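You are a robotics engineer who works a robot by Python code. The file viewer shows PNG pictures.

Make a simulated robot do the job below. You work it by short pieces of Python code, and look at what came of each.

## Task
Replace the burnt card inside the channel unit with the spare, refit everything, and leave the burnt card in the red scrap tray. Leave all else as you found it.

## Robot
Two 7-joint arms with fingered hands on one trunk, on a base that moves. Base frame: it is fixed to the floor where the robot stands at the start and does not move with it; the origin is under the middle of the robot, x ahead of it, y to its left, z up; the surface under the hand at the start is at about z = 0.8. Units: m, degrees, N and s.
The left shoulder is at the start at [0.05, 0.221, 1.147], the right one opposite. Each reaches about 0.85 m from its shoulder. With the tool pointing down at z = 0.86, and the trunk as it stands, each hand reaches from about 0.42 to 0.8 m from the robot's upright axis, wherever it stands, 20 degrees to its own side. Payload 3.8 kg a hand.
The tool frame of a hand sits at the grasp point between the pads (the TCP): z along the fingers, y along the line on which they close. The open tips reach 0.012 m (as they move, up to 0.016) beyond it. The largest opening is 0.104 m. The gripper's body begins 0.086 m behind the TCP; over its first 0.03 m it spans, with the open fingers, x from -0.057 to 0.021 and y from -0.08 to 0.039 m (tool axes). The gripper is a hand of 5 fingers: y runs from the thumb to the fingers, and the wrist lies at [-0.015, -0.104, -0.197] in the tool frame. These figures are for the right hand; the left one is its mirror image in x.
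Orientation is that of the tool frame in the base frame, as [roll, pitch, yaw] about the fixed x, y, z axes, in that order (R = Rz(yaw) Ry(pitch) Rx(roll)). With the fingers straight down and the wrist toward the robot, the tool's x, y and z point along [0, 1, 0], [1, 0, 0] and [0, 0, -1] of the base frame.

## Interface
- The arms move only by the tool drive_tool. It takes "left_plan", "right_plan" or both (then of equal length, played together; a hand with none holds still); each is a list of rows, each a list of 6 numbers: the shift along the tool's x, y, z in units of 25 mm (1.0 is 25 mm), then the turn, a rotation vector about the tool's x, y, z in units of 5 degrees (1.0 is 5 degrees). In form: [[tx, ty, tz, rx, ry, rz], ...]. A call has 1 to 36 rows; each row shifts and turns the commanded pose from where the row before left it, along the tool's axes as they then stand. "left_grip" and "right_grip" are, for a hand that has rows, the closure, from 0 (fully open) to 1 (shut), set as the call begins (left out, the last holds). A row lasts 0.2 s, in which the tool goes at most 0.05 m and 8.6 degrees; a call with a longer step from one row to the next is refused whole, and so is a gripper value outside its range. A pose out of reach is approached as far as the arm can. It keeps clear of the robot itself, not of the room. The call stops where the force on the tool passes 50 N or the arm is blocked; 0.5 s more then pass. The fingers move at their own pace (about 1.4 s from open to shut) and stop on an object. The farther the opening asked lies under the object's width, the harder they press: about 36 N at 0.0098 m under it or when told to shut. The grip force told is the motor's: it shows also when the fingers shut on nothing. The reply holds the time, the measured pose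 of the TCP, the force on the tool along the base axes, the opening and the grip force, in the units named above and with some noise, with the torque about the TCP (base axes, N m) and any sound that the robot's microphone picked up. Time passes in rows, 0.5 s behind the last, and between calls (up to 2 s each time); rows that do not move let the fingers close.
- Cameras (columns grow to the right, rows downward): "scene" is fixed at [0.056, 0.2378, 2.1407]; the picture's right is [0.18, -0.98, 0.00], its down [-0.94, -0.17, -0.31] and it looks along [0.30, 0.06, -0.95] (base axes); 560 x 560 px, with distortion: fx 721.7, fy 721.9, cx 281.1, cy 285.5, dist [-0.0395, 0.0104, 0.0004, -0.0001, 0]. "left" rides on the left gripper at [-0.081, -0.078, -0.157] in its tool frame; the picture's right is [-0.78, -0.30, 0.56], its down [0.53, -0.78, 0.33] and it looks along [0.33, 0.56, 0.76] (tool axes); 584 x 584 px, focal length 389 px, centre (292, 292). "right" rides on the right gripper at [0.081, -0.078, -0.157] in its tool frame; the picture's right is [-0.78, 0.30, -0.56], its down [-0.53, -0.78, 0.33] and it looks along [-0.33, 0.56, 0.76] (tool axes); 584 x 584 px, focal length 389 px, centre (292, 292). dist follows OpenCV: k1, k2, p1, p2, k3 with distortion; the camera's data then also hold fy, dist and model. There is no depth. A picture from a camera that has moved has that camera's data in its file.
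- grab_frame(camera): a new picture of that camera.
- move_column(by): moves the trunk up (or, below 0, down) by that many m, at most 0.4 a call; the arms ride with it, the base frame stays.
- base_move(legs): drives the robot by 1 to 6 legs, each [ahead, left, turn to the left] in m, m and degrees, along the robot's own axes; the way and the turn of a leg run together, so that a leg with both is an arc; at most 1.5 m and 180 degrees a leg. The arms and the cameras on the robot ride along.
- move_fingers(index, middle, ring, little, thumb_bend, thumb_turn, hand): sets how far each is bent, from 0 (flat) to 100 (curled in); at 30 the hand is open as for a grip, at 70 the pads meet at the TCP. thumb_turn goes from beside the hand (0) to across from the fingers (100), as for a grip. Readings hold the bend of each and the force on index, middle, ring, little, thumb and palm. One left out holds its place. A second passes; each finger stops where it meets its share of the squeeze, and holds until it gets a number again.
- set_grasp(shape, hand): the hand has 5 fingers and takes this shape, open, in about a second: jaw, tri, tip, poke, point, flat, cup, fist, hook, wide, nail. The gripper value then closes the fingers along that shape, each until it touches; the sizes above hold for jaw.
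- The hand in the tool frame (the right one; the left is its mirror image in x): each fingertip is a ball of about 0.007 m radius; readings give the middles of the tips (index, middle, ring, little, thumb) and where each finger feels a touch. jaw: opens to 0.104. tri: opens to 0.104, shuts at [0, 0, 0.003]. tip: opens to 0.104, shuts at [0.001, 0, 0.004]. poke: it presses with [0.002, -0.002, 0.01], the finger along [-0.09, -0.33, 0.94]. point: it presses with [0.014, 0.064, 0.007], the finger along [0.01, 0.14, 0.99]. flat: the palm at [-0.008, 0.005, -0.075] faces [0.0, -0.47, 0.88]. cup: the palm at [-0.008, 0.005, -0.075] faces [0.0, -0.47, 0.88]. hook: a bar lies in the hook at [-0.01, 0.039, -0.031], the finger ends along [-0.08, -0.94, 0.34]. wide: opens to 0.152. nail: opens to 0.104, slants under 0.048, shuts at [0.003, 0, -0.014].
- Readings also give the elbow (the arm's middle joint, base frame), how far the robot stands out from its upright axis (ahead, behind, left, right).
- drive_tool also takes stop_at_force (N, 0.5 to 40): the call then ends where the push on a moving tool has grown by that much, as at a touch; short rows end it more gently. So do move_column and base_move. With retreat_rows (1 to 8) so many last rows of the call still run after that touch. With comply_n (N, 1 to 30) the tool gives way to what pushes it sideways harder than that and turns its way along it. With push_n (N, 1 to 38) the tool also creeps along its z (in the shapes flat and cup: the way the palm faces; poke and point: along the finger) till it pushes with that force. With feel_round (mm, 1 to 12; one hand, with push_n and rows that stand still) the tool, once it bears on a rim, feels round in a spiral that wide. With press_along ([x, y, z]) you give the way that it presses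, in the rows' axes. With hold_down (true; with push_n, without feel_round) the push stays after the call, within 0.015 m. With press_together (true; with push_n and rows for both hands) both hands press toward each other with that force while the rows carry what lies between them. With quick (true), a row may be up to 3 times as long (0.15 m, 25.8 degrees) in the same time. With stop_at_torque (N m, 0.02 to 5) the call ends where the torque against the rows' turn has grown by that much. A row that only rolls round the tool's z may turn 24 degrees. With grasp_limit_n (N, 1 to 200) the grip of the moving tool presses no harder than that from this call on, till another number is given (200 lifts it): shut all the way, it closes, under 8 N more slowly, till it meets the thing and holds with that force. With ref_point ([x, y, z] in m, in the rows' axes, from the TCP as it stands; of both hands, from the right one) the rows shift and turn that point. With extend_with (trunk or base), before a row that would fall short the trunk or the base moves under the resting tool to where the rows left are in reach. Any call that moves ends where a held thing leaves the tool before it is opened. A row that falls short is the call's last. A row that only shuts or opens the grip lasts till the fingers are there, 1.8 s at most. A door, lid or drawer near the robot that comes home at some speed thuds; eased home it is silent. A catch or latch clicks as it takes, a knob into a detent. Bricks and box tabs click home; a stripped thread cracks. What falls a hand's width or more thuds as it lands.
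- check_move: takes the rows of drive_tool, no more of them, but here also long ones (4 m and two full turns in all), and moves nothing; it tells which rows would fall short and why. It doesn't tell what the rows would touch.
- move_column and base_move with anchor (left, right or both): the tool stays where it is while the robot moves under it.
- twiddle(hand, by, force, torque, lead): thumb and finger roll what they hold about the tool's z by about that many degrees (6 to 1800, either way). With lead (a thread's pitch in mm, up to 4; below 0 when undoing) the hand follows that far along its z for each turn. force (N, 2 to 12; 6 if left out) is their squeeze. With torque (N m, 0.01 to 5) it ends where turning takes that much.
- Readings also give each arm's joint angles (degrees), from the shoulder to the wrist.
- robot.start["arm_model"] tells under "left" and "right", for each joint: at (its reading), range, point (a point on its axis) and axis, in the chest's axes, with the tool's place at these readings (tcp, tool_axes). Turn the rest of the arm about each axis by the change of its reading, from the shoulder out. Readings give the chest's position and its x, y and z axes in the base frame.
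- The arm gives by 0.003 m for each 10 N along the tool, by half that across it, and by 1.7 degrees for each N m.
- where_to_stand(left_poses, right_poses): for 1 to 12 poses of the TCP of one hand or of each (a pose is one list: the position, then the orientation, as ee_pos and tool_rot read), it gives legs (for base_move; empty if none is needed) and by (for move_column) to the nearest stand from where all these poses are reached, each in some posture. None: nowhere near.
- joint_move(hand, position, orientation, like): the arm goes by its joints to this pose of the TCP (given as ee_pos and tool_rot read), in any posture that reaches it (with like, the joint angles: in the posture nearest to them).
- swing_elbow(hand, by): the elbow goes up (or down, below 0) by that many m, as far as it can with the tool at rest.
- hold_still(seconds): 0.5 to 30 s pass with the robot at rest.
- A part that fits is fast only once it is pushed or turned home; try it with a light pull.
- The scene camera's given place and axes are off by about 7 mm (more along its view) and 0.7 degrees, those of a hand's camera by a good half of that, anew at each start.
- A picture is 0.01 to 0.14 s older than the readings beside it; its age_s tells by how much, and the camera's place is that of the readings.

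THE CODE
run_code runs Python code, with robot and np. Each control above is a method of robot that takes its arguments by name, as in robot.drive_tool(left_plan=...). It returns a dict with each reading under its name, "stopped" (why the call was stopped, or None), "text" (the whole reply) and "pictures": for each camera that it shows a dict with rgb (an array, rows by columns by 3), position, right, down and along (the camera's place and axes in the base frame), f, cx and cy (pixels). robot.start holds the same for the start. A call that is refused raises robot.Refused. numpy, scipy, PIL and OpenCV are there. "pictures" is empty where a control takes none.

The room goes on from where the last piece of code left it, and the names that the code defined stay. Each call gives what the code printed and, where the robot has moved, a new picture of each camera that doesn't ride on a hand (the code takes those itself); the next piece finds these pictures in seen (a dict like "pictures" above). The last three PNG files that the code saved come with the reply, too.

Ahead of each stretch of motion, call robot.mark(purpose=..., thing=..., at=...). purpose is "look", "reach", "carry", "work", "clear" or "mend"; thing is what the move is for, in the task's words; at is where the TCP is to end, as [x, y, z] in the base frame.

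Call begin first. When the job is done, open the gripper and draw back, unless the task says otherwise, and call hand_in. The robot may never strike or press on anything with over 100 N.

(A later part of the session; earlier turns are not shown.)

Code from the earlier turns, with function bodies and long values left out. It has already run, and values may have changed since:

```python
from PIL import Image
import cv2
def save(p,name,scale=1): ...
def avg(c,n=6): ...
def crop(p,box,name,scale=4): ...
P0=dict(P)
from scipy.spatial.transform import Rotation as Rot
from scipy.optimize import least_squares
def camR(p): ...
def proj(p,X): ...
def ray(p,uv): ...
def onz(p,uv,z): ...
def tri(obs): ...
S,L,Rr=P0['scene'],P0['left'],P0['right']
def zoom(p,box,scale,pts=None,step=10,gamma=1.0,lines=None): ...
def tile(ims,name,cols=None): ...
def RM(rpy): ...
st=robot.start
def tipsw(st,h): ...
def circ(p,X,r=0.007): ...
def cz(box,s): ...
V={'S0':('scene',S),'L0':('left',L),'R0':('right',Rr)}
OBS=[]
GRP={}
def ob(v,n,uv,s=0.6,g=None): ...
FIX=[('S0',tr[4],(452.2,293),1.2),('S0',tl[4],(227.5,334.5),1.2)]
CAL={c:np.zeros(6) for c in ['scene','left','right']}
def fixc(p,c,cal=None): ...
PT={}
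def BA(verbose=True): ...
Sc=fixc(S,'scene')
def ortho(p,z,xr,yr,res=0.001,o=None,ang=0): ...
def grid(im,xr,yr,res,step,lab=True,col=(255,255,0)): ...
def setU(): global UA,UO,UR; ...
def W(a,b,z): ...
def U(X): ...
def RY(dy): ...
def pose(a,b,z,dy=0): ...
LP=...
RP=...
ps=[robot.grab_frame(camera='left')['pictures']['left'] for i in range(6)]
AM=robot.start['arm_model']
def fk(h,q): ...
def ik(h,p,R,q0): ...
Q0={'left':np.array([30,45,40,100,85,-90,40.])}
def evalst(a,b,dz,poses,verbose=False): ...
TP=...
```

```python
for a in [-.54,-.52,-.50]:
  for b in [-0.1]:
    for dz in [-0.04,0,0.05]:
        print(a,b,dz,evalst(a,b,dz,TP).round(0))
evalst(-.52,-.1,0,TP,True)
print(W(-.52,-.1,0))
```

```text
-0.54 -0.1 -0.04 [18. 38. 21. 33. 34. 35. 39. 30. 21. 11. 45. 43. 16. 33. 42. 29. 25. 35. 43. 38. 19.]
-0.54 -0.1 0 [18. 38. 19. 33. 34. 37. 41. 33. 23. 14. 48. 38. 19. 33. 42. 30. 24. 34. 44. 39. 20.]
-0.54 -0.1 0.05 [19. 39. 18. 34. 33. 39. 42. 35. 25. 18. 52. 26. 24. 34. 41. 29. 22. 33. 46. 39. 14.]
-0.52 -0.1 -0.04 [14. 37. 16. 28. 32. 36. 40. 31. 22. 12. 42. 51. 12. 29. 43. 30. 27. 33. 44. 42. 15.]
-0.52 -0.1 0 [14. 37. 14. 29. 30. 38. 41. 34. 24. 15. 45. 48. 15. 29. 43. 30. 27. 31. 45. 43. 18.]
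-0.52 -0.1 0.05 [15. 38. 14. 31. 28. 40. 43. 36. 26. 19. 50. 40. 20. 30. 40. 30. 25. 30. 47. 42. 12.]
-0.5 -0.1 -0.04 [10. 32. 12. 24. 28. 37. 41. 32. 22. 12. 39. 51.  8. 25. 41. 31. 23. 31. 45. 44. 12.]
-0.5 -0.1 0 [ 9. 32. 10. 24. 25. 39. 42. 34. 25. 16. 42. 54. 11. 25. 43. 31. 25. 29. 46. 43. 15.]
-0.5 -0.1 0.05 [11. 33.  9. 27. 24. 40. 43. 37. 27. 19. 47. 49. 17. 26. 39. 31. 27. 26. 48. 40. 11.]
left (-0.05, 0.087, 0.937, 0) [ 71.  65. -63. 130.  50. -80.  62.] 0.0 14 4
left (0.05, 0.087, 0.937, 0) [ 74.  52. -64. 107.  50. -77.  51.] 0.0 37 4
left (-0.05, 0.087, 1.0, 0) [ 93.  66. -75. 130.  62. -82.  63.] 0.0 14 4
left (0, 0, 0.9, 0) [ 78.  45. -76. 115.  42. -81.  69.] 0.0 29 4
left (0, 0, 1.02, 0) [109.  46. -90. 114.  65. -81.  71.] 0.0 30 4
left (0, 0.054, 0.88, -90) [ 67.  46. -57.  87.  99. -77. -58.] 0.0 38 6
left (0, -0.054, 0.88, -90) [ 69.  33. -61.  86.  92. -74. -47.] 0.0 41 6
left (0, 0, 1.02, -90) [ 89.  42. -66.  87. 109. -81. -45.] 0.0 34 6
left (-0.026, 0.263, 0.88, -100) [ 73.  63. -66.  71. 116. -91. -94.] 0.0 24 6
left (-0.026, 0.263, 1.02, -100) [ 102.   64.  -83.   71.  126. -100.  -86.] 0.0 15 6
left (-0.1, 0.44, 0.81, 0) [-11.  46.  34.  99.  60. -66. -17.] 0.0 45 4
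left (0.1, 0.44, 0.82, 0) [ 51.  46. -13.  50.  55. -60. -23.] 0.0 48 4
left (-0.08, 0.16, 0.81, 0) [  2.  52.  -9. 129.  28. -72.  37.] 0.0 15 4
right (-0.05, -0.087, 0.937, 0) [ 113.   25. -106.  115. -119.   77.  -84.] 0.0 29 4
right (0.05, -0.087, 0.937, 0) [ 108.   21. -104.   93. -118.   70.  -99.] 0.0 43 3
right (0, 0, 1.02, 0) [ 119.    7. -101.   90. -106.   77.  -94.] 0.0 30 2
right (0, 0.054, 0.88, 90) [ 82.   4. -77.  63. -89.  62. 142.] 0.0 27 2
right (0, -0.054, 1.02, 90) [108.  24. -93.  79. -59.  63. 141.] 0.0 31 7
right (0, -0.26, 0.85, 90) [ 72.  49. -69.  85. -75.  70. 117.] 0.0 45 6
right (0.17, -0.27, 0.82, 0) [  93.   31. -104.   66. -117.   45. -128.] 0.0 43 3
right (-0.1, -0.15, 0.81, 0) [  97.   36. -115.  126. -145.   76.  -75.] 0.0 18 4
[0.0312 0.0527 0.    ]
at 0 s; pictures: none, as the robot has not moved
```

```python
R0_=RM([180,0,90]); Mx=np.diag([-1,1,1.])
ML=R0_.T@camR(L); MR=R0_.T@camR(Rr); MRm=Mx@MR@Mx
ML=Rot.from_matrix([ML,MRm]).mean().as_matrix(); MOUNT={'left':ML,'right':Mx@ML@Mx}
OFF={'left':np.array([-.081,-.078,-.157]),'right':np.array([.081,-.078,-.157])}
def tcp_of(p,h):
    R=camR(p)@MOUNT[h].T; return p['position']-R@OFF[h],R
def cur(h): return tcp_of(robot.grab_frame(camera=h)['pictures'][h],h)
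def dyaw(R):
    y=UR.T@R[:,1]; return np.degrees(np.arctan2(y[1],y[0]))
def tilt(R): return np.degrees(UR.T@R[:,2])[:2]
LOG=[]
def rep(r,hs=('left','right'),full=False):
    LOG.append({k:v for k,v in r.items() if k!='pictures'})
    print('t',r.get('clock'),'stopped:',r['stopped'])
    if full: print(r['text'])
    else:
        known=set(robot.start.keys())
        for ln in r['text'].split('\n'):
            if ln.split(':')[0] not in known and ln.strip(): print('  >',ln)
    for h in hs:
        p,R=cur(h)
        print(' ',h,'U',U(p).round(4),'dy %.1f'%dyaw(R),'tilt',tilt(R).round(1),'F',r[h+'_contact_force'],'T',r[h+'_ft_torque'],'gap',r[h+'_finger_gap'],'grip',r[h+'_finger_force'],'ff',r[h+'_finger forces'],'elb',U(r[h+'_elbow']).round(2),'q',np.round(r[h+'_joint angles']))
def path(p0,R0,wps,v=0.035,w=7.5,blend=0.03,n=None,acc=0.012):
    # wps: list of (pos,R or None). returns list of poses, one per row, corners rounded, eased at both ends
    ps=[np.array(p0)]+[np.array(x[0]) for x in wps]; Rs=[R0]
    for x in wps: Rs.append(Rs[-1] if x[1] is None else x[1])
    rv=[np.zeros(3)]
    for i in range(1,len(Rs)): rv.append(Rot.from_matrix(Rs[i]@R0.T).as_rotvec())
    Q=[np.r_[p,r*(v/np.radians(w))] for p,r in zip(ps,rv)]
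    pts=[Q[0]]
    for i in range(1,len(Q)-1):
        d0=Q[i-1]-Q[i];d1=Q[i+1]-Q[i];l0=np.linalg.norm(d0);l1=np.linalg.norm(d1)
        b=blend[i-1] if np.ndim(blend) else blend
        A=Q[i]+d0/max(l0,1e-9)*min(b,l0/2);B=Q[i]+d1/max(l1,1e-9)*min(b,l1/2)
        pts+=[(1-t)**2*A+2*t*(1-t)*Q[i]+t*t*B for t in np.linspace(0,1,15)]
    pts.append(Q[-1]);pts=np.array(pts);dd=np.diff(pts,axis=0)
    s=np.r_[0,np.cumsum(np.maximum(np.linalg.norm(dd[:,:3],axis=1),np.linalg.norm(dd[:,3:],axis=1))+1e-9)]
    def prof(n):
        k=np.arange(n)+.5; return np.minimum(v,acc*np.minimum(k+.3,n-k))
    if n is None:
        n=1
        while prof(n).sum()<s[-1]: n+=1
    u=np.cumsum(prof(n));u*=s[-1]/u[-1]
    X=np.stack([np.interp(u,s,pts[:,j]) for j in range(6)],1)
    return [(x[:3],Rot.from_rotvec(x[3:]/(v/np.radians(w))).as_matrix()@R0) for x in X]
def rows(p0,R0,poses):
    out=[]
    for p,R in poses:
        out.append(list(np.r_[R0.T@(p-p0)/0.025,np.degrees(Rot.from_matrix(R0.T@R).as_rotvec())/5].astype(float))); p0,R0=p,R
    return out
def WP(a,b,z,dy=None): return (W(a,b,z),None if dy is None else RY(dy))
def plan(h,wps,pre=0,post=0,**k):
    p0,R0=cur(h); return [[0.]*6]*pre+rows(p0,R0,path(p0,R0,wps,**k))+[[0.]*6]*post
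def go(left=None,right=None,lg=None,rg=None,lk={},rk={},check=True,**kw):
    pl={}
    if left is not None: pl['left_plan']=plan('left',left,**lk)
    if right is not None: pl['right_plan']=plan('right',right,**rk)
    n=max(len(x) for x in pl.values())
    for k in pl: pl[k]=pl[k]+[[0.]*6]*(n-len(pl[k]))
    if check:
        c=robot.check_move(**pl); 
        if 'short' in c['text'] and 'no row' not in c['text'].lower(): print('CHECK',c['text'])
    if lg is not None: pl['left_grip']=lg
    if rg is not None: pl['right_grip']=rg
    r=robot.drive_tool(**pl,**kw); rep(r,[h for h in('left','right') if h+'_plan' in pl]); return r
def mark(purpose,thing,abz): robot.mark(purpose=purpose,thing=thing,at=[round(float(x),4) for x in W(*abz)])
print(robot.check_move(right_plan=plan('right',[WP(-.05,-.087,1.0,20)])))
mark('reach','channel unit: front right thumb nut',(-0.044,-0.053,1.06))
r=robot.base_move(legs=[[0.019,0.045,17.0]]); rep(r,full=True)
P={c:avg(c,4) for c in ['scene','left','right']}; P1=dict(P)
save(P['left'],'l.png',2);save(P['right'],'r.png',2)
```

```text
{'stopped': None, 'text': 'every row is in reach\nright fingertips at the last pose, as now bent (base frame): [[0.519, 0.244, 0.997], [0.53, 0.231, 0.996], [0.54, 0.218, 1.0], [0.547, 0.205, 1.019], [0.429, 0.169, 0.998]]', 'every row is in reach': '', 'right fingertips at the last pose, as now bent (base frame)': [[0.519, 0.244, 0.997], [0.53, 0.231, 0.996], [0.54, 0.218, 1.0], [0.547, 0.205, 1.019], [0.429, 0.169, 0.998]], 'pictures': {}}
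t 1.5 stopped: None
clock: 1.5
left_ee_pos: [0.2491, 0.5164, 1.0688]
left_tool_rot: [-180.0, 0.1, 107.0]
left_contact_force: [-0.1, -1.3, 0.3]
left_ft_torque: [0.03, 0.03, 0.01]
left_finger_gap: 0.1037
left_finger_force: 0.1
left_shape: jaw
left_bend: [30.0, 30.0, 30.0, 30.0, 30.0, 97.0]
left_finger forces: [0.0, 0.0, 0.0, 0.1, 0.1, 0.1]
left_fingertips: [[-0.0057, 0.0578, 0.0028], [0.0105, 0.0594, 0.004], [0.0277, 0.0602, -0.0001], [0.0431, 0.0562, -0.0182], [-0.0007, -0.0587, 0.002]]
left_joint angles: [1.4, 61.3, 47.1, 134.0, 74.9, -103.7, 21.5]
left_elbow: [-0.0804, 0.5285, 1.0235]
right_ee_pos: [0.4714, 0.2344, 1.0597]
right_tool_rot: [-180.0, 0.1, 107.0]
right_contact_force: [0.2, 0.4, 0.1]
right_ft_torque: [0.01, -0.02, 0.0]
right_finger_gap: 0.1036
right_finger_force: 0.1
right_shape: jaw
right_bend: [30.0, 30.0, 30.0, 30.0, 30.0, 97.0]
right_finger forces: [0.0, 0.0, 0.1, 0.1, 0.0, 0.0]
right_fingertips: [[0.0065, 0.0575, 0.0027], [-0.0105, 0.0593, 0.0038], [-0.0281, 0.0591, -0.0002], [-0.0426, 0.0572, -0.0189], [-0.0004, -0.059, 0.0015]]
right_joint angles: [92.9, 14.7, -66.7, 101.8, -129.1, 105.6, -107.0]
right_elbow: [0.4159, -0.1096, 1.1309]
trunk travel left (down, up): [-0.225, 0.231]
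robot x, y, heading: [0.0136, 0.0478, 17.1]
stands out: [0.571, 0.358, 0.559, 0.363]
chest position: [0.0233, 0.0489, 1.1507]
chest axes: [[0.9467, 0.2899, -0.1408], [-0.2926, 0.9562, 0.0012], [0.1349, 0.0401, 0.99]]
  left U [-0.1743  0.2797  1.0682] dy -0.3 tilt [0. 0.] F [-0.1, -1.3, 0.3] T [0.03, 0.03, 0.01] gap 0.1037 grip 0.1 ff [0.0, 0.0, 0.0, 0.1, 0.1, 0.1] elb [-0.49  0.39  1.02] q [   1.   61.   47.  134.   75. -104.   22.]
  right U [-0.0459 -0.0556  1.0612] dy -0.1 tilt [0.1 0. ] F [0.2, 0.4, 0.1] T [0.01, -0.02, 0.0] gap 0.1036 grip 0.1 ff [0.0, 0.0, 0.1, 0.1, 0.0, 0.0] elb [-0.2  -0.37  1.13] q [  93.   15.  -67.  102. -129.  106. -107.]
at 2 s; pictures: scene, l.png, r.png
```

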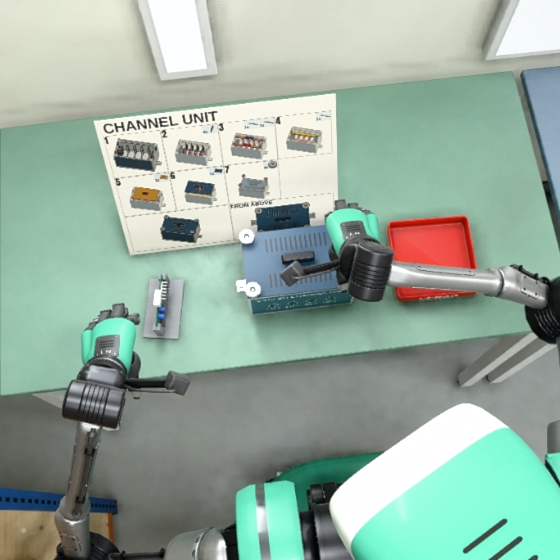

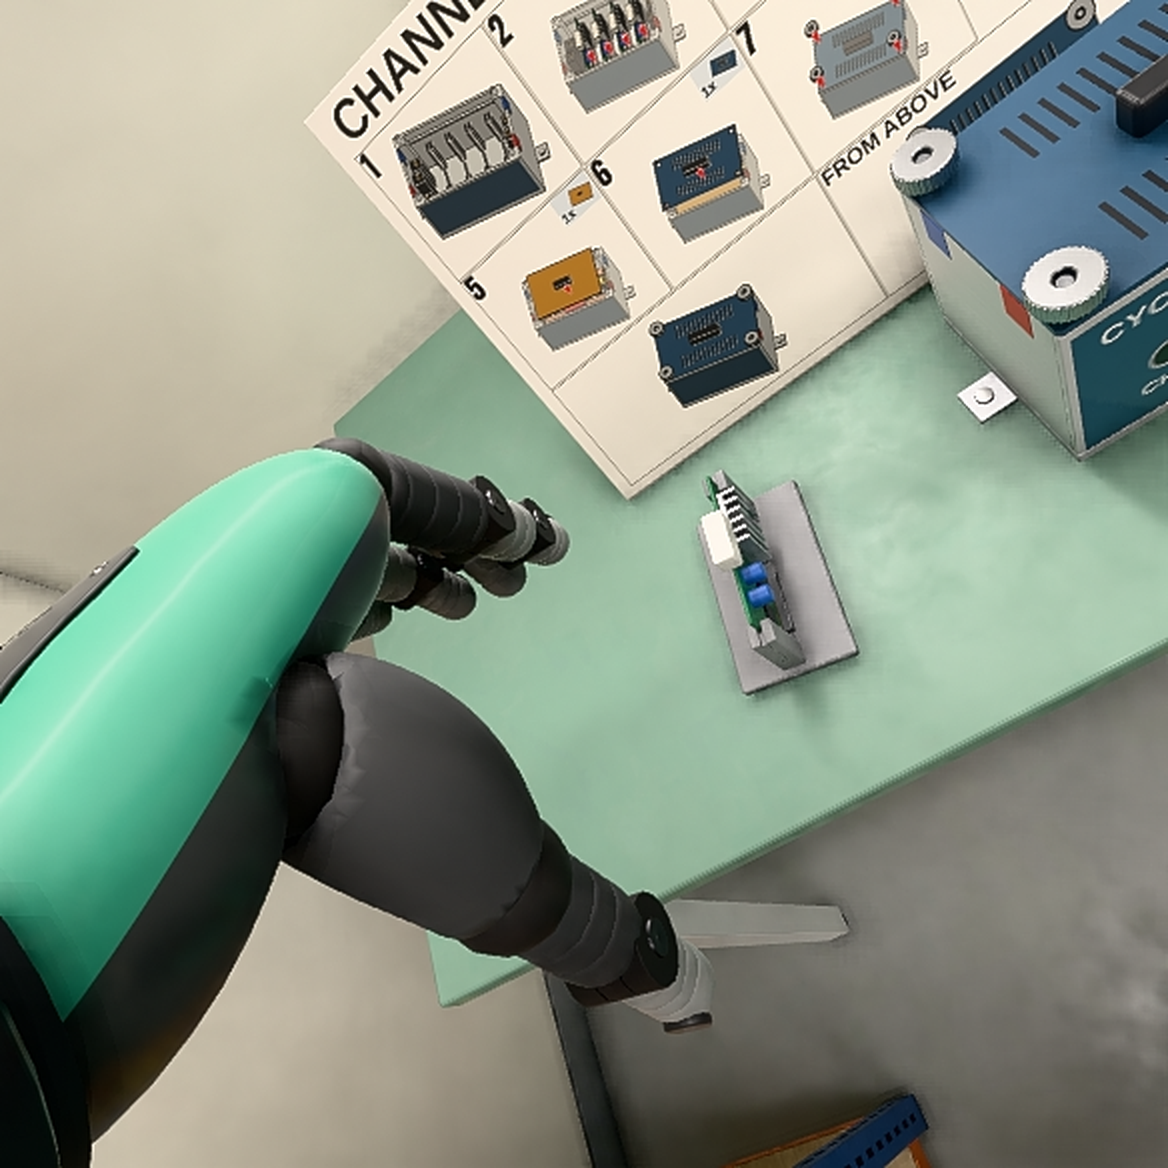

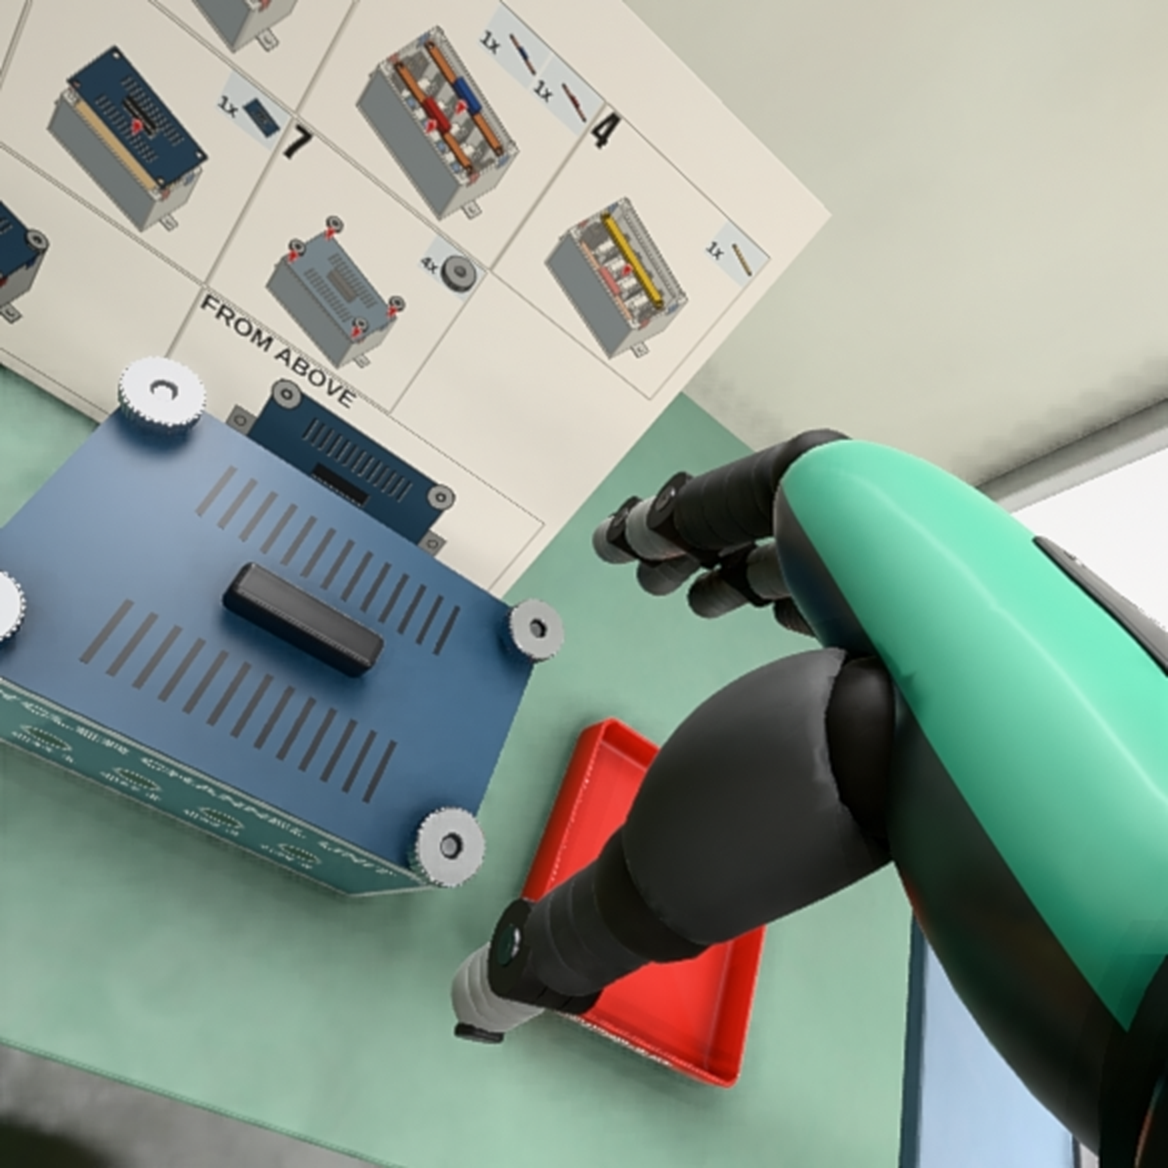

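```python
V['L1']=('left',P1['left']);V['R1']=('right',P1['right']);V['S1']=('scene',P1['scene'])
def CV(v): return fixc(V[v][1],V[v][0])
def patch(p,X,e1,e2,half,res):
    t=np.arange(-half,half+1)*res; G=X+t[None,:,None]*e1+t[:,None,None]*e2
    uv=proj(p,G.reshape(-1,3)).reshape(G.shape[:2]+(2,)).astype(np.float32)-.5
    ok=uv.min()>1 and uv.max()<p['rgb'].shape[0]-2
    return cv2.remap(cv2.cvtColor(p['rgb'],cv2.COLOR_RGB2GRAY).astype(np.float32),uv[...,0],uv[...,1],cv2.INTER_CUBIC),ok
def hp(a,s=8): return cv2.GaussianBlur(a,(0,0),1.5)-cv2.GaussianBlur(a,(0,0),s)
def match(pr,pt,X,e1,e2,half=24,res=0.0003,sr=12):
    a,o1=patch(pr,X,e1,e2,half,res); b,o2=patch(pt,X,e1,e2,half+sr,res)
    if not(o1 and o2): return None,0
    c=cv2.matchTemplate(hp(b),hp(a),cv2.TM_CCOEFF_NORMED); i,j=np.unravel_index(c.argmax(),c.shape)
    if min(i,j)==0 or max(i,j)==2*sr: return None,0
    di=.5*(c[i-1,j]-c[i+1,j])/(c[i-1,j]-2*c[i,j]+c[i+1,j]); dj=.5*(c[i,j-1]-c[i,j+1])/(c[i,j-1]-2*c[i,j]+c[i,j+1])
    return proj(pt,X+res*((j+dj-sr)*e1+(i+di-sr)*e2))[0],c[i,j]
def onplane(p,uv,X0,nrm):
    d=ray(p,uv); return p['position']+d*((X0-p['position'])@nrm)/(d@nrm)
def hasob(v,n): return any(o[0]==v and o[1]==n for o in OBS)
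def track(n,ref,views,e1,e2,thr=0.8,sig=0.4,**k):
    uv=[o[2] for o in OBS if o[0]==ref and o[1]==n][0]; X=onplane(CV(ref),uv,PT[n],np.cross(e1,e2)); got=[]
    for v in views:
        if v==ref: continue
        u,c=match(CV(ref),CV(v),X,e1,e2,**k)
        if u is not None and c>thr:
            OBS[:]=[o for o in OBS if not(o[0]==v and o[1]==n)]; ob(v,n,u,sig); got.append((v,round(float(c),2)))
    return got
ea,eb,ez=UR.T
for n in ['sb1f','sb1n','sb13f','sb13n','sf1f','sf1n','sf13f','sf13n']:
    print(n,track(n,'L0',['S0','L1','R1'],ea,eb,thr=.7,half=22,sr=11))
# poster plane
pup=PT['pc1']-PT['pc2'];pup-=eb*(pup@eb);pup/=np.linalg.norm(pup);pn=np.cross(eb,pup);print(U(PT['pc1']),U(PT['pc2']),UR.T@pup)
def portho(p,res=0.0006):
    X=PT['pc2']+eb*0.2+pup*0.08; t=np.arange(-400,400)*res; s=np.arange(-350,350)*res
    G=X-t[None,:,None]*eb-s[:,None,None]*pup
    uv=proj(p,G.reshape(-1,3)).reshape(G.shape[:2]+(2,)).astype(np.float32)-.5
    return Image.fromarray(cv2.remap(p['rgb'],uv[...,0],uv[...,1],cv2.INTER_CUBIC))
tile([portho(CV(v)) for v in ['S1','L0','L1','R1']],'a.png',2)
def uo(p,z,a,b,h=0.025,res=0.00015,g=0.005,gamma=1):
    q=dict(p)
    if gamma!=1: q['rgb']=(255*(p['rgb']/255.)**gamma).astype(np.uint8)
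    ha,hb=(h,h) if np.ndim(h)==0 else h
    xr,yr=(a-ha,a+ha),(b-hb,b+hb); im=ortho(q,z,xr,yr,res,UO,UA)
    return grid(im,xr,yr,res,g) if g else im
NP={'FL':(-.05,.087),'BL':(.05,.087),'BR':(.05,-.087),'FR':(-.05,-.087)}
tile([uo(CV(v),.934,*NP[k],h=.02,res=.00012,g=.01) for v in ['L0','L1','R1'] for k in NP],'b.png',4)
```

```text
sb1f [('S0', 0.81), ('L1', 0.94), ('R1', 0.93)]
sb1n [('S0', 0.79), ('L1', 0.94), ('R1', 0.94)]
sb13f [('S0', 0.85), ('R1', 0.98)]
sb13n [('S0', 0.85), ('R1', 0.98)]
sf1f [('S0', 0.81), ('L1', 0.92), ('R1', 0.94)]
sf1n [('S0', 0.81), ('R1', 0.95)]
sf13f [('S0', 0.84), ('R1', 0.99)]
sf13n [('S0', 0.85), ('R1', 0.98)]
[ 0.1808 -0.0854  0.9671] [ 0.1347 -0.0852  0.8916] [0.5215 0.     0.8532]
at 2 s; pictures: a.png, b.png
```

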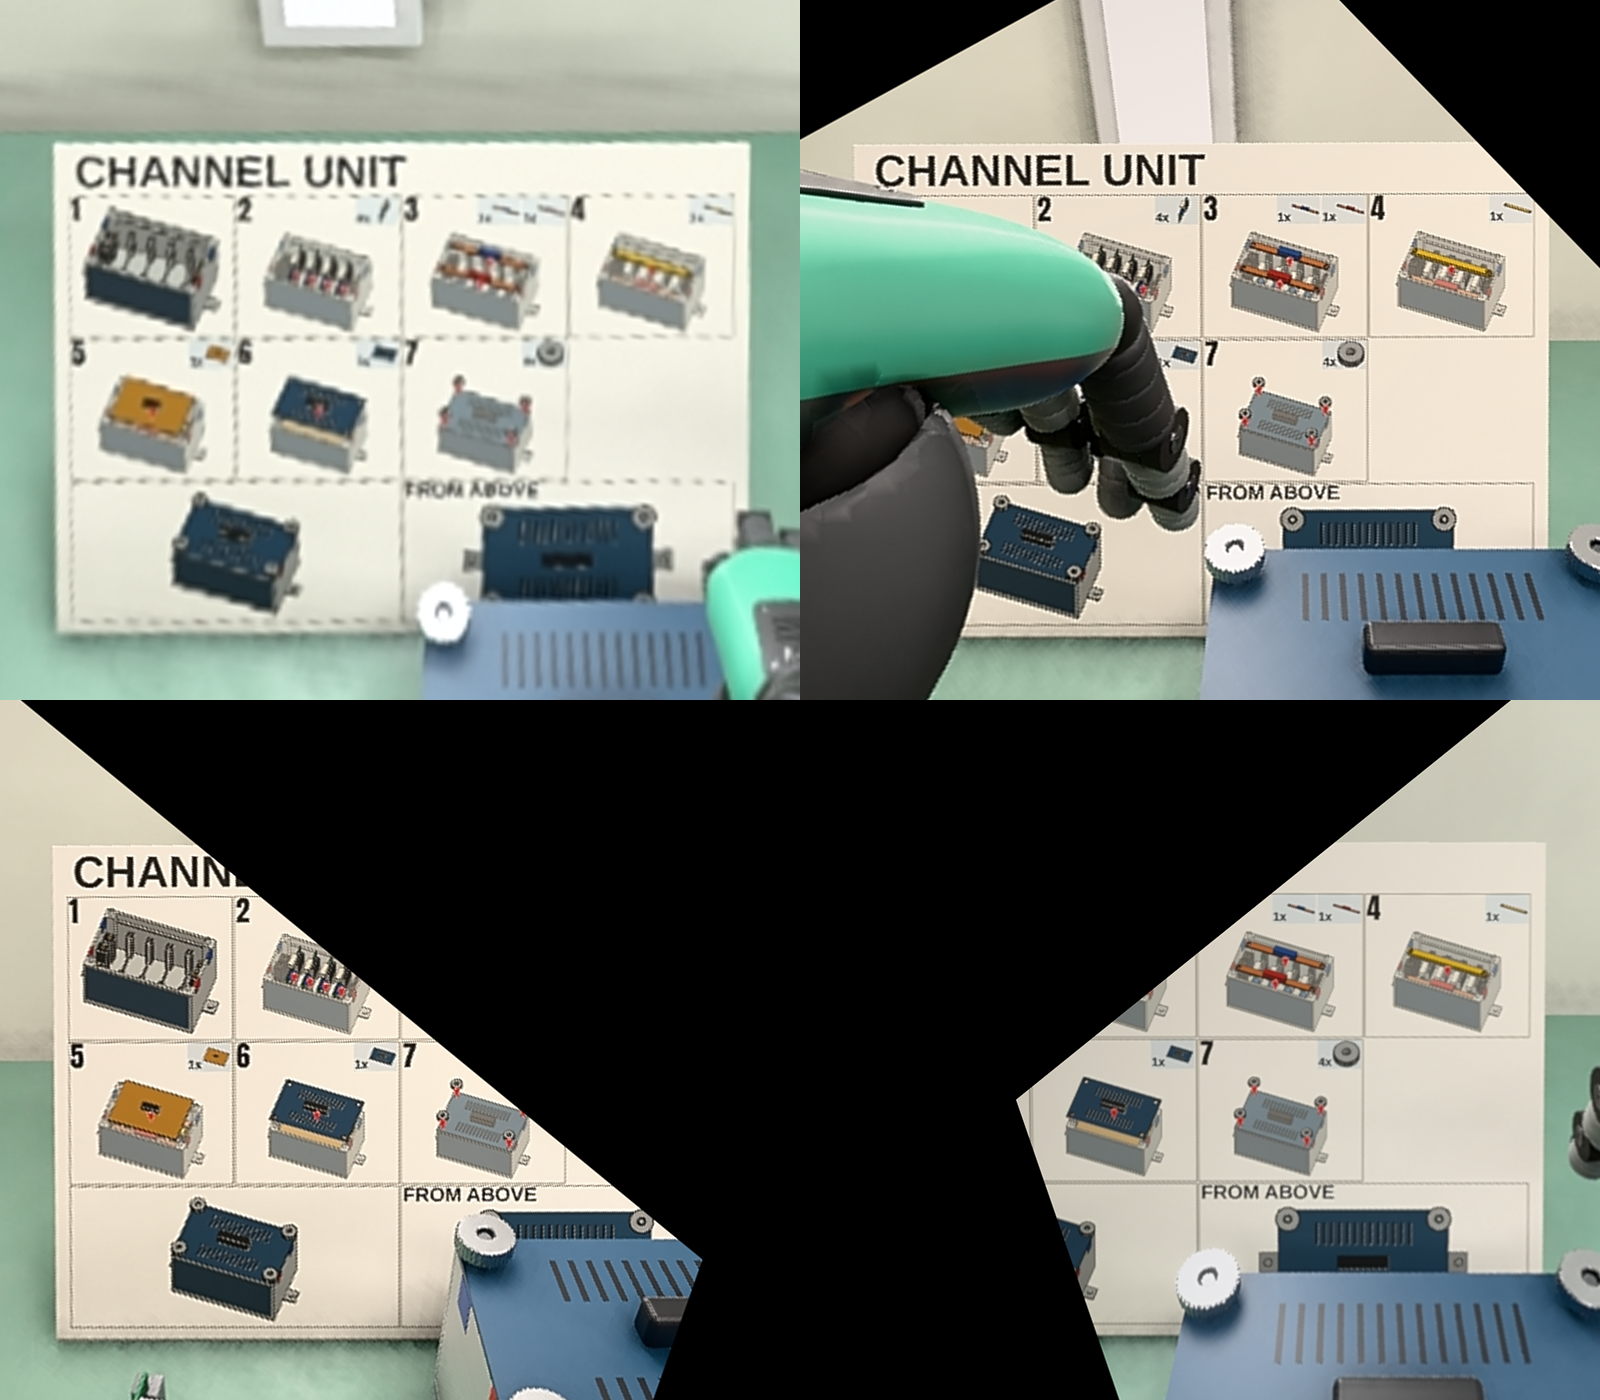

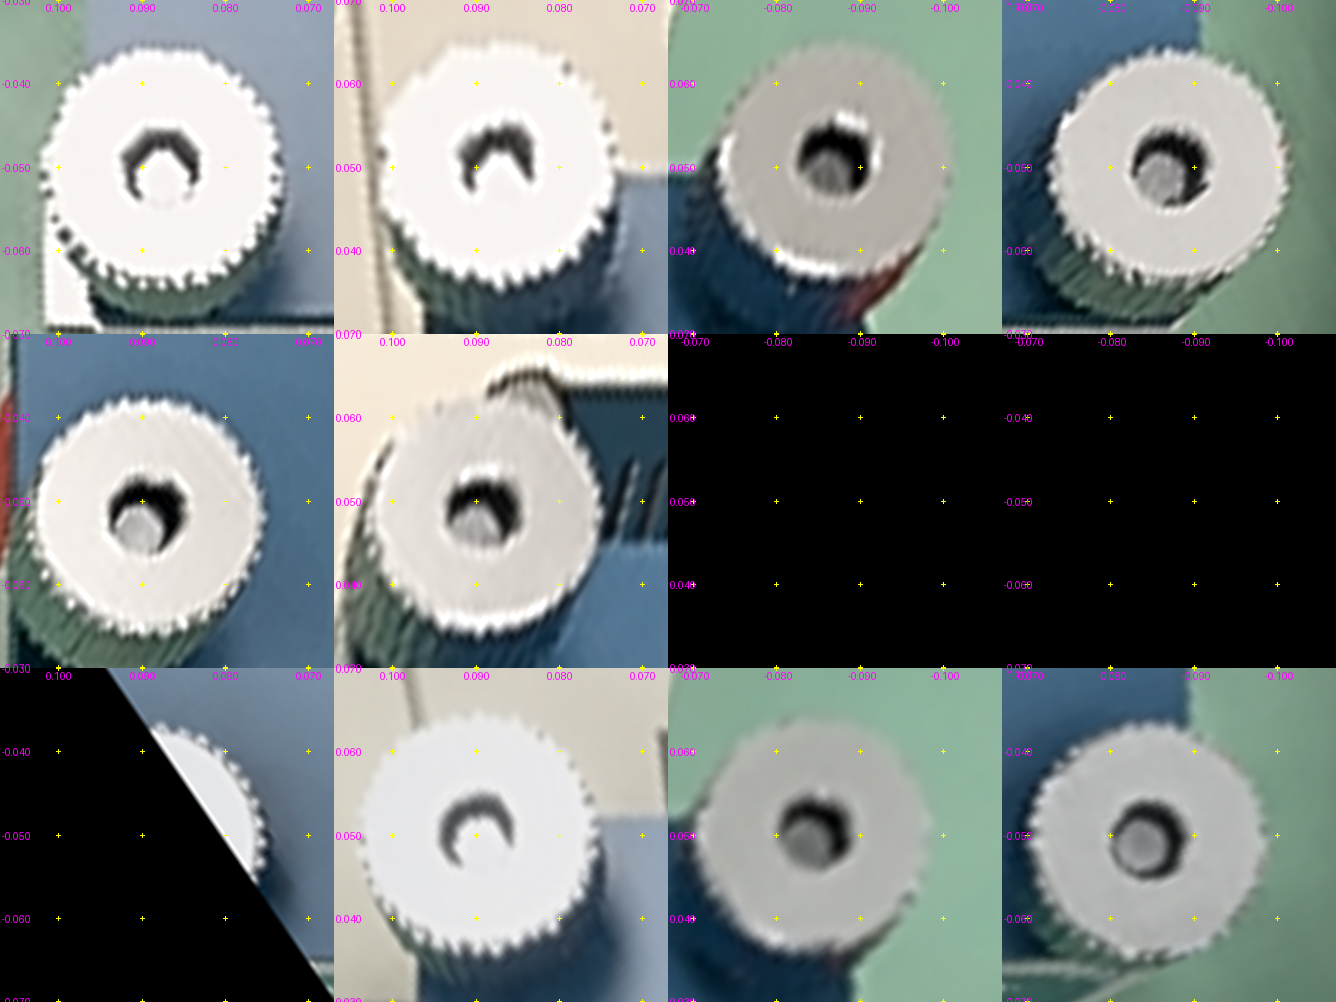

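```python
for i in range(3):
    print(robot.grab_frame(camera='left')['pictures']['left']['position'],robot.grab_frame(camera='right')['pictures']['right']['position'])
print(P1['left']['position'],P1['right']['position'])
def fkw(r,h):
    p,R,_,_=fk(h,r[h+'_joint angles']); C=np.array(r['chest axes']).T; return np.array(r['chest position'])+C@p
for r_,PP in [(robot.start,P0),(LOG[-1],P1)]:
    for h in ['left','right']: print(h,r_[h+'_ee_pos'],tcp_of(PP[h],h)[0],fkw(r_,h))
def uv_from_uo(v,z,a,b,px,py,h=.02,res=.00012):
    return proj(CV(v),W(a+h-(py-.5)*res,b+h-(px-.5)*res,z))[0]
def setob(v,n,uv,s,g=None):
    OBS[:]=[o for o in OBS if not(o[0]==v and o[1]==n)]; ob(v,n,uv,s,g)
meas={('L0','FL'):(162,167),('L0','BL'):(497,163),('L0','BR'):(835,160),('L0','FR'):(1170,165),('L1','FL'):(148,516),('L1','BL'):(485,514),('R1','BL'):(478,834),('R1','BR'):(815,834),('R1','FR'):(1148,841)}
new=[(v,k,uv_from_uo(v,.934,*NP[k],x%334,y%334)) for (v,k),(x,y) in meas.items()]
for v,k,uv in new: setob(v,'n'+k,uv,.4)
# poster features
X0=PT['pc2']+eb*0.2+pup*0.08
pf={'t2':(245,212),'t3':(411,212),'t4':(577,212),'t5':(78,355),'t6':(245,355),'t7':(411,355),'tF':(425,492),'tV':(520,492),'b1':(150,270),'b2':(318,278),'b3':(485,275),'b4':(652,275),'b5':(150,420),'b6':(318,420),'b7':(485,425),'b8':(235,550),'k1':(490,517),'k2':(642,517),'n7':(545,358),'C':(100,172),'T':(385,172)}
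POST=[]
for k,(x,y) in pf.items():
    X=X0-(x-400)*.0006*eb-(y-350)*.0006*pup; n='p_'+k
    ref=None
    for v in ['R1','L1','L0']:
        u,c=match(CV(v),CV('S1'),X,eb,pup,half=30,res=.0005,sr=12)
        if u is not None and c>.7: ref=v;break
    if ref is None: print('none',k);continue
    PT[n]=X; setob(ref,n,proj(CV(ref),X)[0],.3); POST.append((n,ref))
    print(n,ref,track(n,ref,['S1','L0','L1','R0','R1'],eb,pup,thr=.8,sig=.3,half=30,res=.0005,sr=12))
    if sum(o[1]==n for o in OBS)<2: OBS[:]=[o for o in OBS if o[1]!=n]; POST.pop()
from scipy.sparse import lil_matrix
DV={}; EP={'L0':0,'R0':0}
def CV(v): 
    q=fixc(V[v][1],V[v][0])
    if v in DV: q=fixc(q,'x',{'x':DV[v]})
    return q
FIX=[f for f in FIX if f[0]=='S0']
TFIX=[('left',np.array(st['left_fingertips'][i]),u,2.0) for i,u in [(0,(274.5,271)),(1,(253.5,285.5)),(2,(228,297.5)),(4,(342,490.5))]]+[('right',np.array(st['right_fingertips'][i]),u,2.0) for i,u in [(0,(306.5,269.5)),(1,(328.5,285)),(2,(354,297.3)),(4,(241.5,493.5))]]
def toolcam(h,cal=None):
    M=MOUNT[h]; return fixc(dict(position=OFF[h],right=M[:,0],down=M[:,1],along=M[:,2],f=388.7,cx=292.,cy=292.),h,cal)
def BA(show=(),sp=.0007,sr=.0015):
    names=sorted({o[1] for o in OBS}); gs=sorted(set(GRP.values())); hv=[v for v in V if V[v][0]!='scene']; CS=['scene','left','right']
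    for n in names:
        if n not in PT: PT[n]=tri([(CV(o[0]),o[2]) for o in OBS if o[1]==n])[0]
    x0=np.concatenate([CAL[c] for c in CS]+[DV.get(v,np.zeros(6)) for v in hv]+[PT[n] for n in names]); k0=18+6*len(hv); idx={n:i for i,n in enumerate(names)}
    byv={v:[o for o in OBS if o[0]==v] for v in V}; byv={v:([idx[o[1]] for o in os],np.array([o[2] for o in os]),np.array([o[3] for o in os])) for v,os in byv.items() if os}
    gi=[[idx[n] for n in names if GRP.get(n)==g] for g in gs]; R0s={v:camR(V[v][1]) for v in V}
    def res(x,det=False):
        cal={c:x[6*i:6*i+6] for i,c in enumerate(CS)}; X=x[k0:].reshape(-1,3); out=[];dd=[]; dv=x[18:k0].reshape(-1,6)
        cams={v:fixc(V[v][1],V[v][0],cal) for v in V}
        for i,v in enumerate(hv): cams[v]=fixc(cams[v],'x',{'x':dv[i]})
        for v,(ii,uv,sg) in byv.items():
            e=proj(cams[v],X[ii])-uv; out.append((e/sg[:,None]).ravel())
            if det: dd+=[(v,names[i],ee) for i,ee in zip(ii,e)]
        for v,Xf,uv,s in FIX: e=proj(cams[v],Xf)[0]-uv; out.append(e/s); dd.append((v,'fix',e))
        tc={h:toolcam(h,cal) for h in CS[1:]}
        for h,Xf,uv,s in TFIX: e=proj(tc[h],Xf)[0]-uv; out.append(e/s); dd.append((h,'tfix',e))
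        for g in gi:
            if len(g)>1: z=X[g,2]; out.append((z-z.mean())/0.0002)
        out.append(cal['scene']/np.array([.005,.005,.008,.009,.009,.009]))
        for c in CS[1:]: out.append(cal[c]/np.array([.0025,.0025,.003,.005,.005,.005]))
        out.append((dv/np.array([sp]*3+[sr]*3)).ravel())
        return dd if det else np.concatenate(out)
    s=least_squares(res,x0,x_scale=0.01,loss='soft_l1',f_scale=2,max_nfev=12)
    for i,c in enumerate(CS): CAL[c]=s.x[6*i:6*i+6]
    sd=np.sqrt(np.diag(np.linalg.inv(s.jac.T@s.jac)))
    for i,v in enumerate(hv): DV[v]=s.x[18+6*i:24+6*i]
    for n in names: PT[n]=s.x[k0+3*idx[n]:k0+3+3*idx[n]]
    for i,c in enumerate(CAL): print(c,(CAL[c][:3]*1000).round(2),np.degrees(CAL[c][3:]).round(2),'sd',(sd[6*i:6*i+3]*1000).round(1))
    for v in hv[-6:]: print(v,(UR.T@R0s[v]@DV[v][:3]*1000).round(2),np.degrees(UR.T@R0s[v]@DV[v][3:]).round(2))
    for n in names:
        if any(n.startswith(k) for k in show): print(n,U(PT[n]),(sd[k0+3*idx[n]:k0+3+3*idx[n]]*1000).round(1))
    print([(v,n,e.round(1)) for v,n,e in res(s.x,True) if np.abs(e).max()>1.3])
BA(show=('n','s','b','t'))
```

```text
[0.1982 0.4172 1.2251] [0.3724 0.2896 1.218 ]
[0.1982 0.4172 1.2251] [0.3724 0.2896 1.218 ]
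[0.1982 0.4172 1.2251] [0.3724 0.2896 1.218 ]
[0.1982 0.4172 1.2251] [0.3724 0.2896 1.218 ]
left [0.3656, 0.3811, 1.0692] [0.3659 0.3816 1.0698] [0.3651 0.381  1.0685]
right [0.4957, 0.0471, 1.0595] [0.4949 0.0456 1.0612] [0.4947 0.0457 1.0608]
left [0.2491, 0.5164, 1.0688] [0.2493 0.5176 1.0682] [0.25   0.5173 1.0678]
right [0.4714, 0.2344, 1.0597] [0.4711 0.2352 1.0612] [0.4725 0.2344 1.0589]
p_t2 L0 [('S1', 0.84)]
p_t3 L0 [('S1', 0.9)]
p_t4 R1 [('S1', 0.91), ('L0', 0.99)]
p_t5 L1 [('S1', 0.87)]
p_t6 L1 [('S1', 0.87)]
p_t7 R1 [('S1', 0.93), ('L0', 0.98)]
p_tF R1 [('L0', 0.94), ('L1', 0.96)]
p_tV R1 [('S1', 0.89), ('L0', 0.96), ('L1', 0.96)]
p_b1 L1 [('S1', 0.89)]
none b2
p_b3 R1 [('S1', 0.91), ('L0', 0.95)]
p_b4 R1 [('S1', 0.86), ('L0', 0.96)]
p_b5 L1 []
p_b6 R1 [('S1', 0.85), ('L1', 0.94)]
p_b7 R1 [('L0', 0.81)]
none b8
p_k1 R1 [('S1', 0.9), ('L0', 0.97)]
p_k2 R1 [('S1', 0.93), ('L0', 0.98)]
p_n7 R1 [('S1', 0.91), ('L0', 0.97)]
p_C L1 [('S1', 0.92), ('L0', 0.95)]
p_T L0 [('S1', 0.95)]
scene [-2.2  -4.29 -7.27] [ 0.04 -0.53  0.39] sd [3.4 3.9 4. ]
left [ 0.18 -0.4  -2.17] [0.05 0.13 0.17] sd [0.8 0.8 1.1]
right [ 0.94 -0.39  1.07] [0.   0.07 0.35] sd [0.7 0.8 1.1]
L0 [-0.71 -0.14 -0.49] [ 0.02  0.04 -0.01]
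R0 [0.46 0.6  0.14] [ 0.05 -0.05  0.03]
L1 [-0.01 -0.35  0.3 ] [-0.04 -0.   -0.01]
R1 [ 0.46 -0.14 -0.04] [-0.03 -0.02 -0.03]
bFL [-0.0598  0.0975  0.8012] [1.7 1.3 4.8]
bFR [-0.0612 -0.0987  0.8012] [2.  1.4 4.8]
nBL [0.0512 0.0876 0.9331] [1.4 0.9 1.9]
nBR [ 0.0511 -0.0878  0.9331] [1.5 0.8 1.8]
nFL [-0.0501  0.0879  0.9331] [1.  0.8 1.9]
nFR [-0.0502 -0.0876  0.9331] [1.1 0.8 1.9]
sb13f [ 0.047  -0.0542  0.9184] [1.5 0.8 2. ]
sb13n [ 0.0219 -0.0541  0.9184] [1.4 0.8 2. ]
sb1f [0.047  0.0536 0.9184] [1.4 0.8 2. ]
sb1n [0.0217 0.0536 0.9184] [1.3 0.8 2. ]
sf13f [-0.0205 -0.054   0.9184] [1.2 0.8 2. ]
sf13n [-0.0462 -0.054   0.9184] [1.1 0.7 2. ]
sf1f [-0.0203  0.0539  0.9184] [1.2 0.8 1.9]
sf1n [-0.0461  0.0542  0.9184] [1.1 0.8 2. ]
tFL [-0.0606  0.0976  0.914 ] [1.6 1.2 3.5]
tFR [-0.0624 -0.0978  0.914 ] [1.9 1.2 3.5]
tabBR [ 0.4161 -0.5268  0.8012] [5.9 3.2 4.8]
trBL [ 0.0806 -0.1932  0.8354] [3.2 1.5 4.6]
trFL [-0.0712 -0.188   0.8354] [1.7 1.5 4.6]
[('S0', 'trFL', array([1.6, 1.2])), ('left', 'tfix', array([-1.6, -2.1])), ('right', 'tfix', array([0.3, 1.5])), ('right', 'tfix', array([1.3, 0.8]))]
at 2 s; pictures: none, as the robot has not moved
```

```python
setU(); ea,eb,ez=UR.T; print(UO,UA)
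NP={k:U(PT['n'+k])[:2] for k in NP}; print(NP)
mark('reach','front thumb nuts of the channel unit',(*NP['FR'],0.97))
for h in ['right','left']:
    r=robot.set_grasp(shape='tip',hand=h); print(r[h+'_fingertips'],r[h+'_bend'],r[h+'_finger_gap'])
DYL,DYR=-35,20
pl=plan('left',[WP(-.07,.12,1.03,DYL+5),WP(*NP['FL'],0.97,DYL)],blend=.06); pr=plan('right',[WP(*NP['FR'],1.02,DYR),WP(*NP['FR'],0.97,DYR)],n=len(pl),blend=.04)
print(len(pl),robot.check_move(left_plan=pl,right_plan=pr)['text'])
r=robot.drive_tool(left_plan=pl,right_plan=pr,left_grip=.55,right_grip=.55); rep(r)
for h in ['right','left']: print(r[h+'_fingertips'],r[h+'_bend'],U(r[h+'_ee_pos']),r[h+'_tool_rot'])
def snap(tag=None,cs=('left','right'),show=True,n=3):
    global P
    P={c:avg(c,n) for c in cs}
    if tag is not None:
        for c in cs: V[c[0].upper()+str(tag)]=(c,P[c])
    if show:
        for c in cs: save(P[c],c+'.png',2)
snap(2)
```

```text
[0.4989 0.302  0.    ] 17.157679445515946
{'FL': array([-0.0507,  0.0879]), 'BL': array([0.0507, 0.0876]), 'BR': array([ 0.0507, -0.0878]), 'FR': array([-0.0507, -0.0877])}
[[0.0011, 0.0583, 0.0029], [-0.0091, -0.0031, -0.0431], [-0.025, -0.0087, -0.0503], [-0.0371, -0.0082, -0.056], [-0.0004, -0.059, 0.0015]] [31.0, 90.0, 92.0, 92.0, 30.0, 97.0] 0.1034
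[[-0.0008, 0.0577, 0.0019], [0.0089, -0.0029, -0.0426], [0.0248, -0.0075, -0.0498], [0.0365, -0.0078, -0.0543], [-0.0007, -0.0587, 0.002]] [31.0, 90.0, 92.0, 92.0, 30.0, 97.0] 0.1033
11 every row is in reach
left fingertips at the last pose, as now bent (base frame): [[0.478, 0.353, 0.967], [0.423, 0.381, 1.013], [0.423, 0.398, 1.02], [0.426, 0.41, 1.025], [0.367, 0.39, 0.968]]
right fingertips at the last pose, as now bent (base frame): [[0.522, 0.239, 0.968], [0.48, 0.195, 1.017], [0.485, 0.179, 1.025], [0.492, 0.169, 1.032], [0.429, 0.167, 0.968]]
t 6.1 stopped: None
  > left joints allow a turn about the tool's z of: [130.0, -130.0]
  > right joints allow a turn about the tool's z of: [320.0, -40.0]
  left U [-0.0526  0.0899  0.9674] dy -34.9 tilt [-0.3  0.2] F [-1.2, 0.3, 0.0] T [0.02, -0.03, -0.01] gap 0.0456 grip 0.0 ff [0.1, 0.0, 0.1, 0.0, 0.0, 0.0] elb [-0.37  0.36  1.28] q [-26. 124.  28. 120. 100. -32.  16.]
  right U [-0.0505 -0.0882  0.9704] dy 19.9 tilt [-0.2 -0.2] F [0.3, 0.0, 0.0] T [-0.02, 0.0, 0.0] gap 0.0445 grip 0.1 ff [0.0, 0.0, 0.0, 0.1, 0.1, 0.1] elb [-0.23 -0.44  1.09] q [  84.   30.  -72.  112. -129.   84. -123.]
[[0.0001, 0.0302, 0.0045], [-0.0092, -0.0044, -0.0475], [-0.025, -0.007, -0.0552], [-0.0362, -0.0084, -0.0622], [0.0, -0.03, 0.0028]] [52.0, 93.0, 95.0, 96.0, 53.0, 100.0] [-0.0492 -0.0892  0.9699] [-179.9, 0.2, 127.0]
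[[-0.0003, 0.03, 0.0034], [0.0084, -0.0043, -0.0469], [0.025, -0.0068, -0.0551], [0.0369, -0.008, -0.0618], [0.0008, -0.031, 0.0026]] [52.0, 93.0, 95.0, 96.0, 53.0, 100.0] [-0.0516  0.0895  0.969 ] [-179.7, 0.0, 72.3]
at 6 s; pictures: scene, left.png, right.png
```

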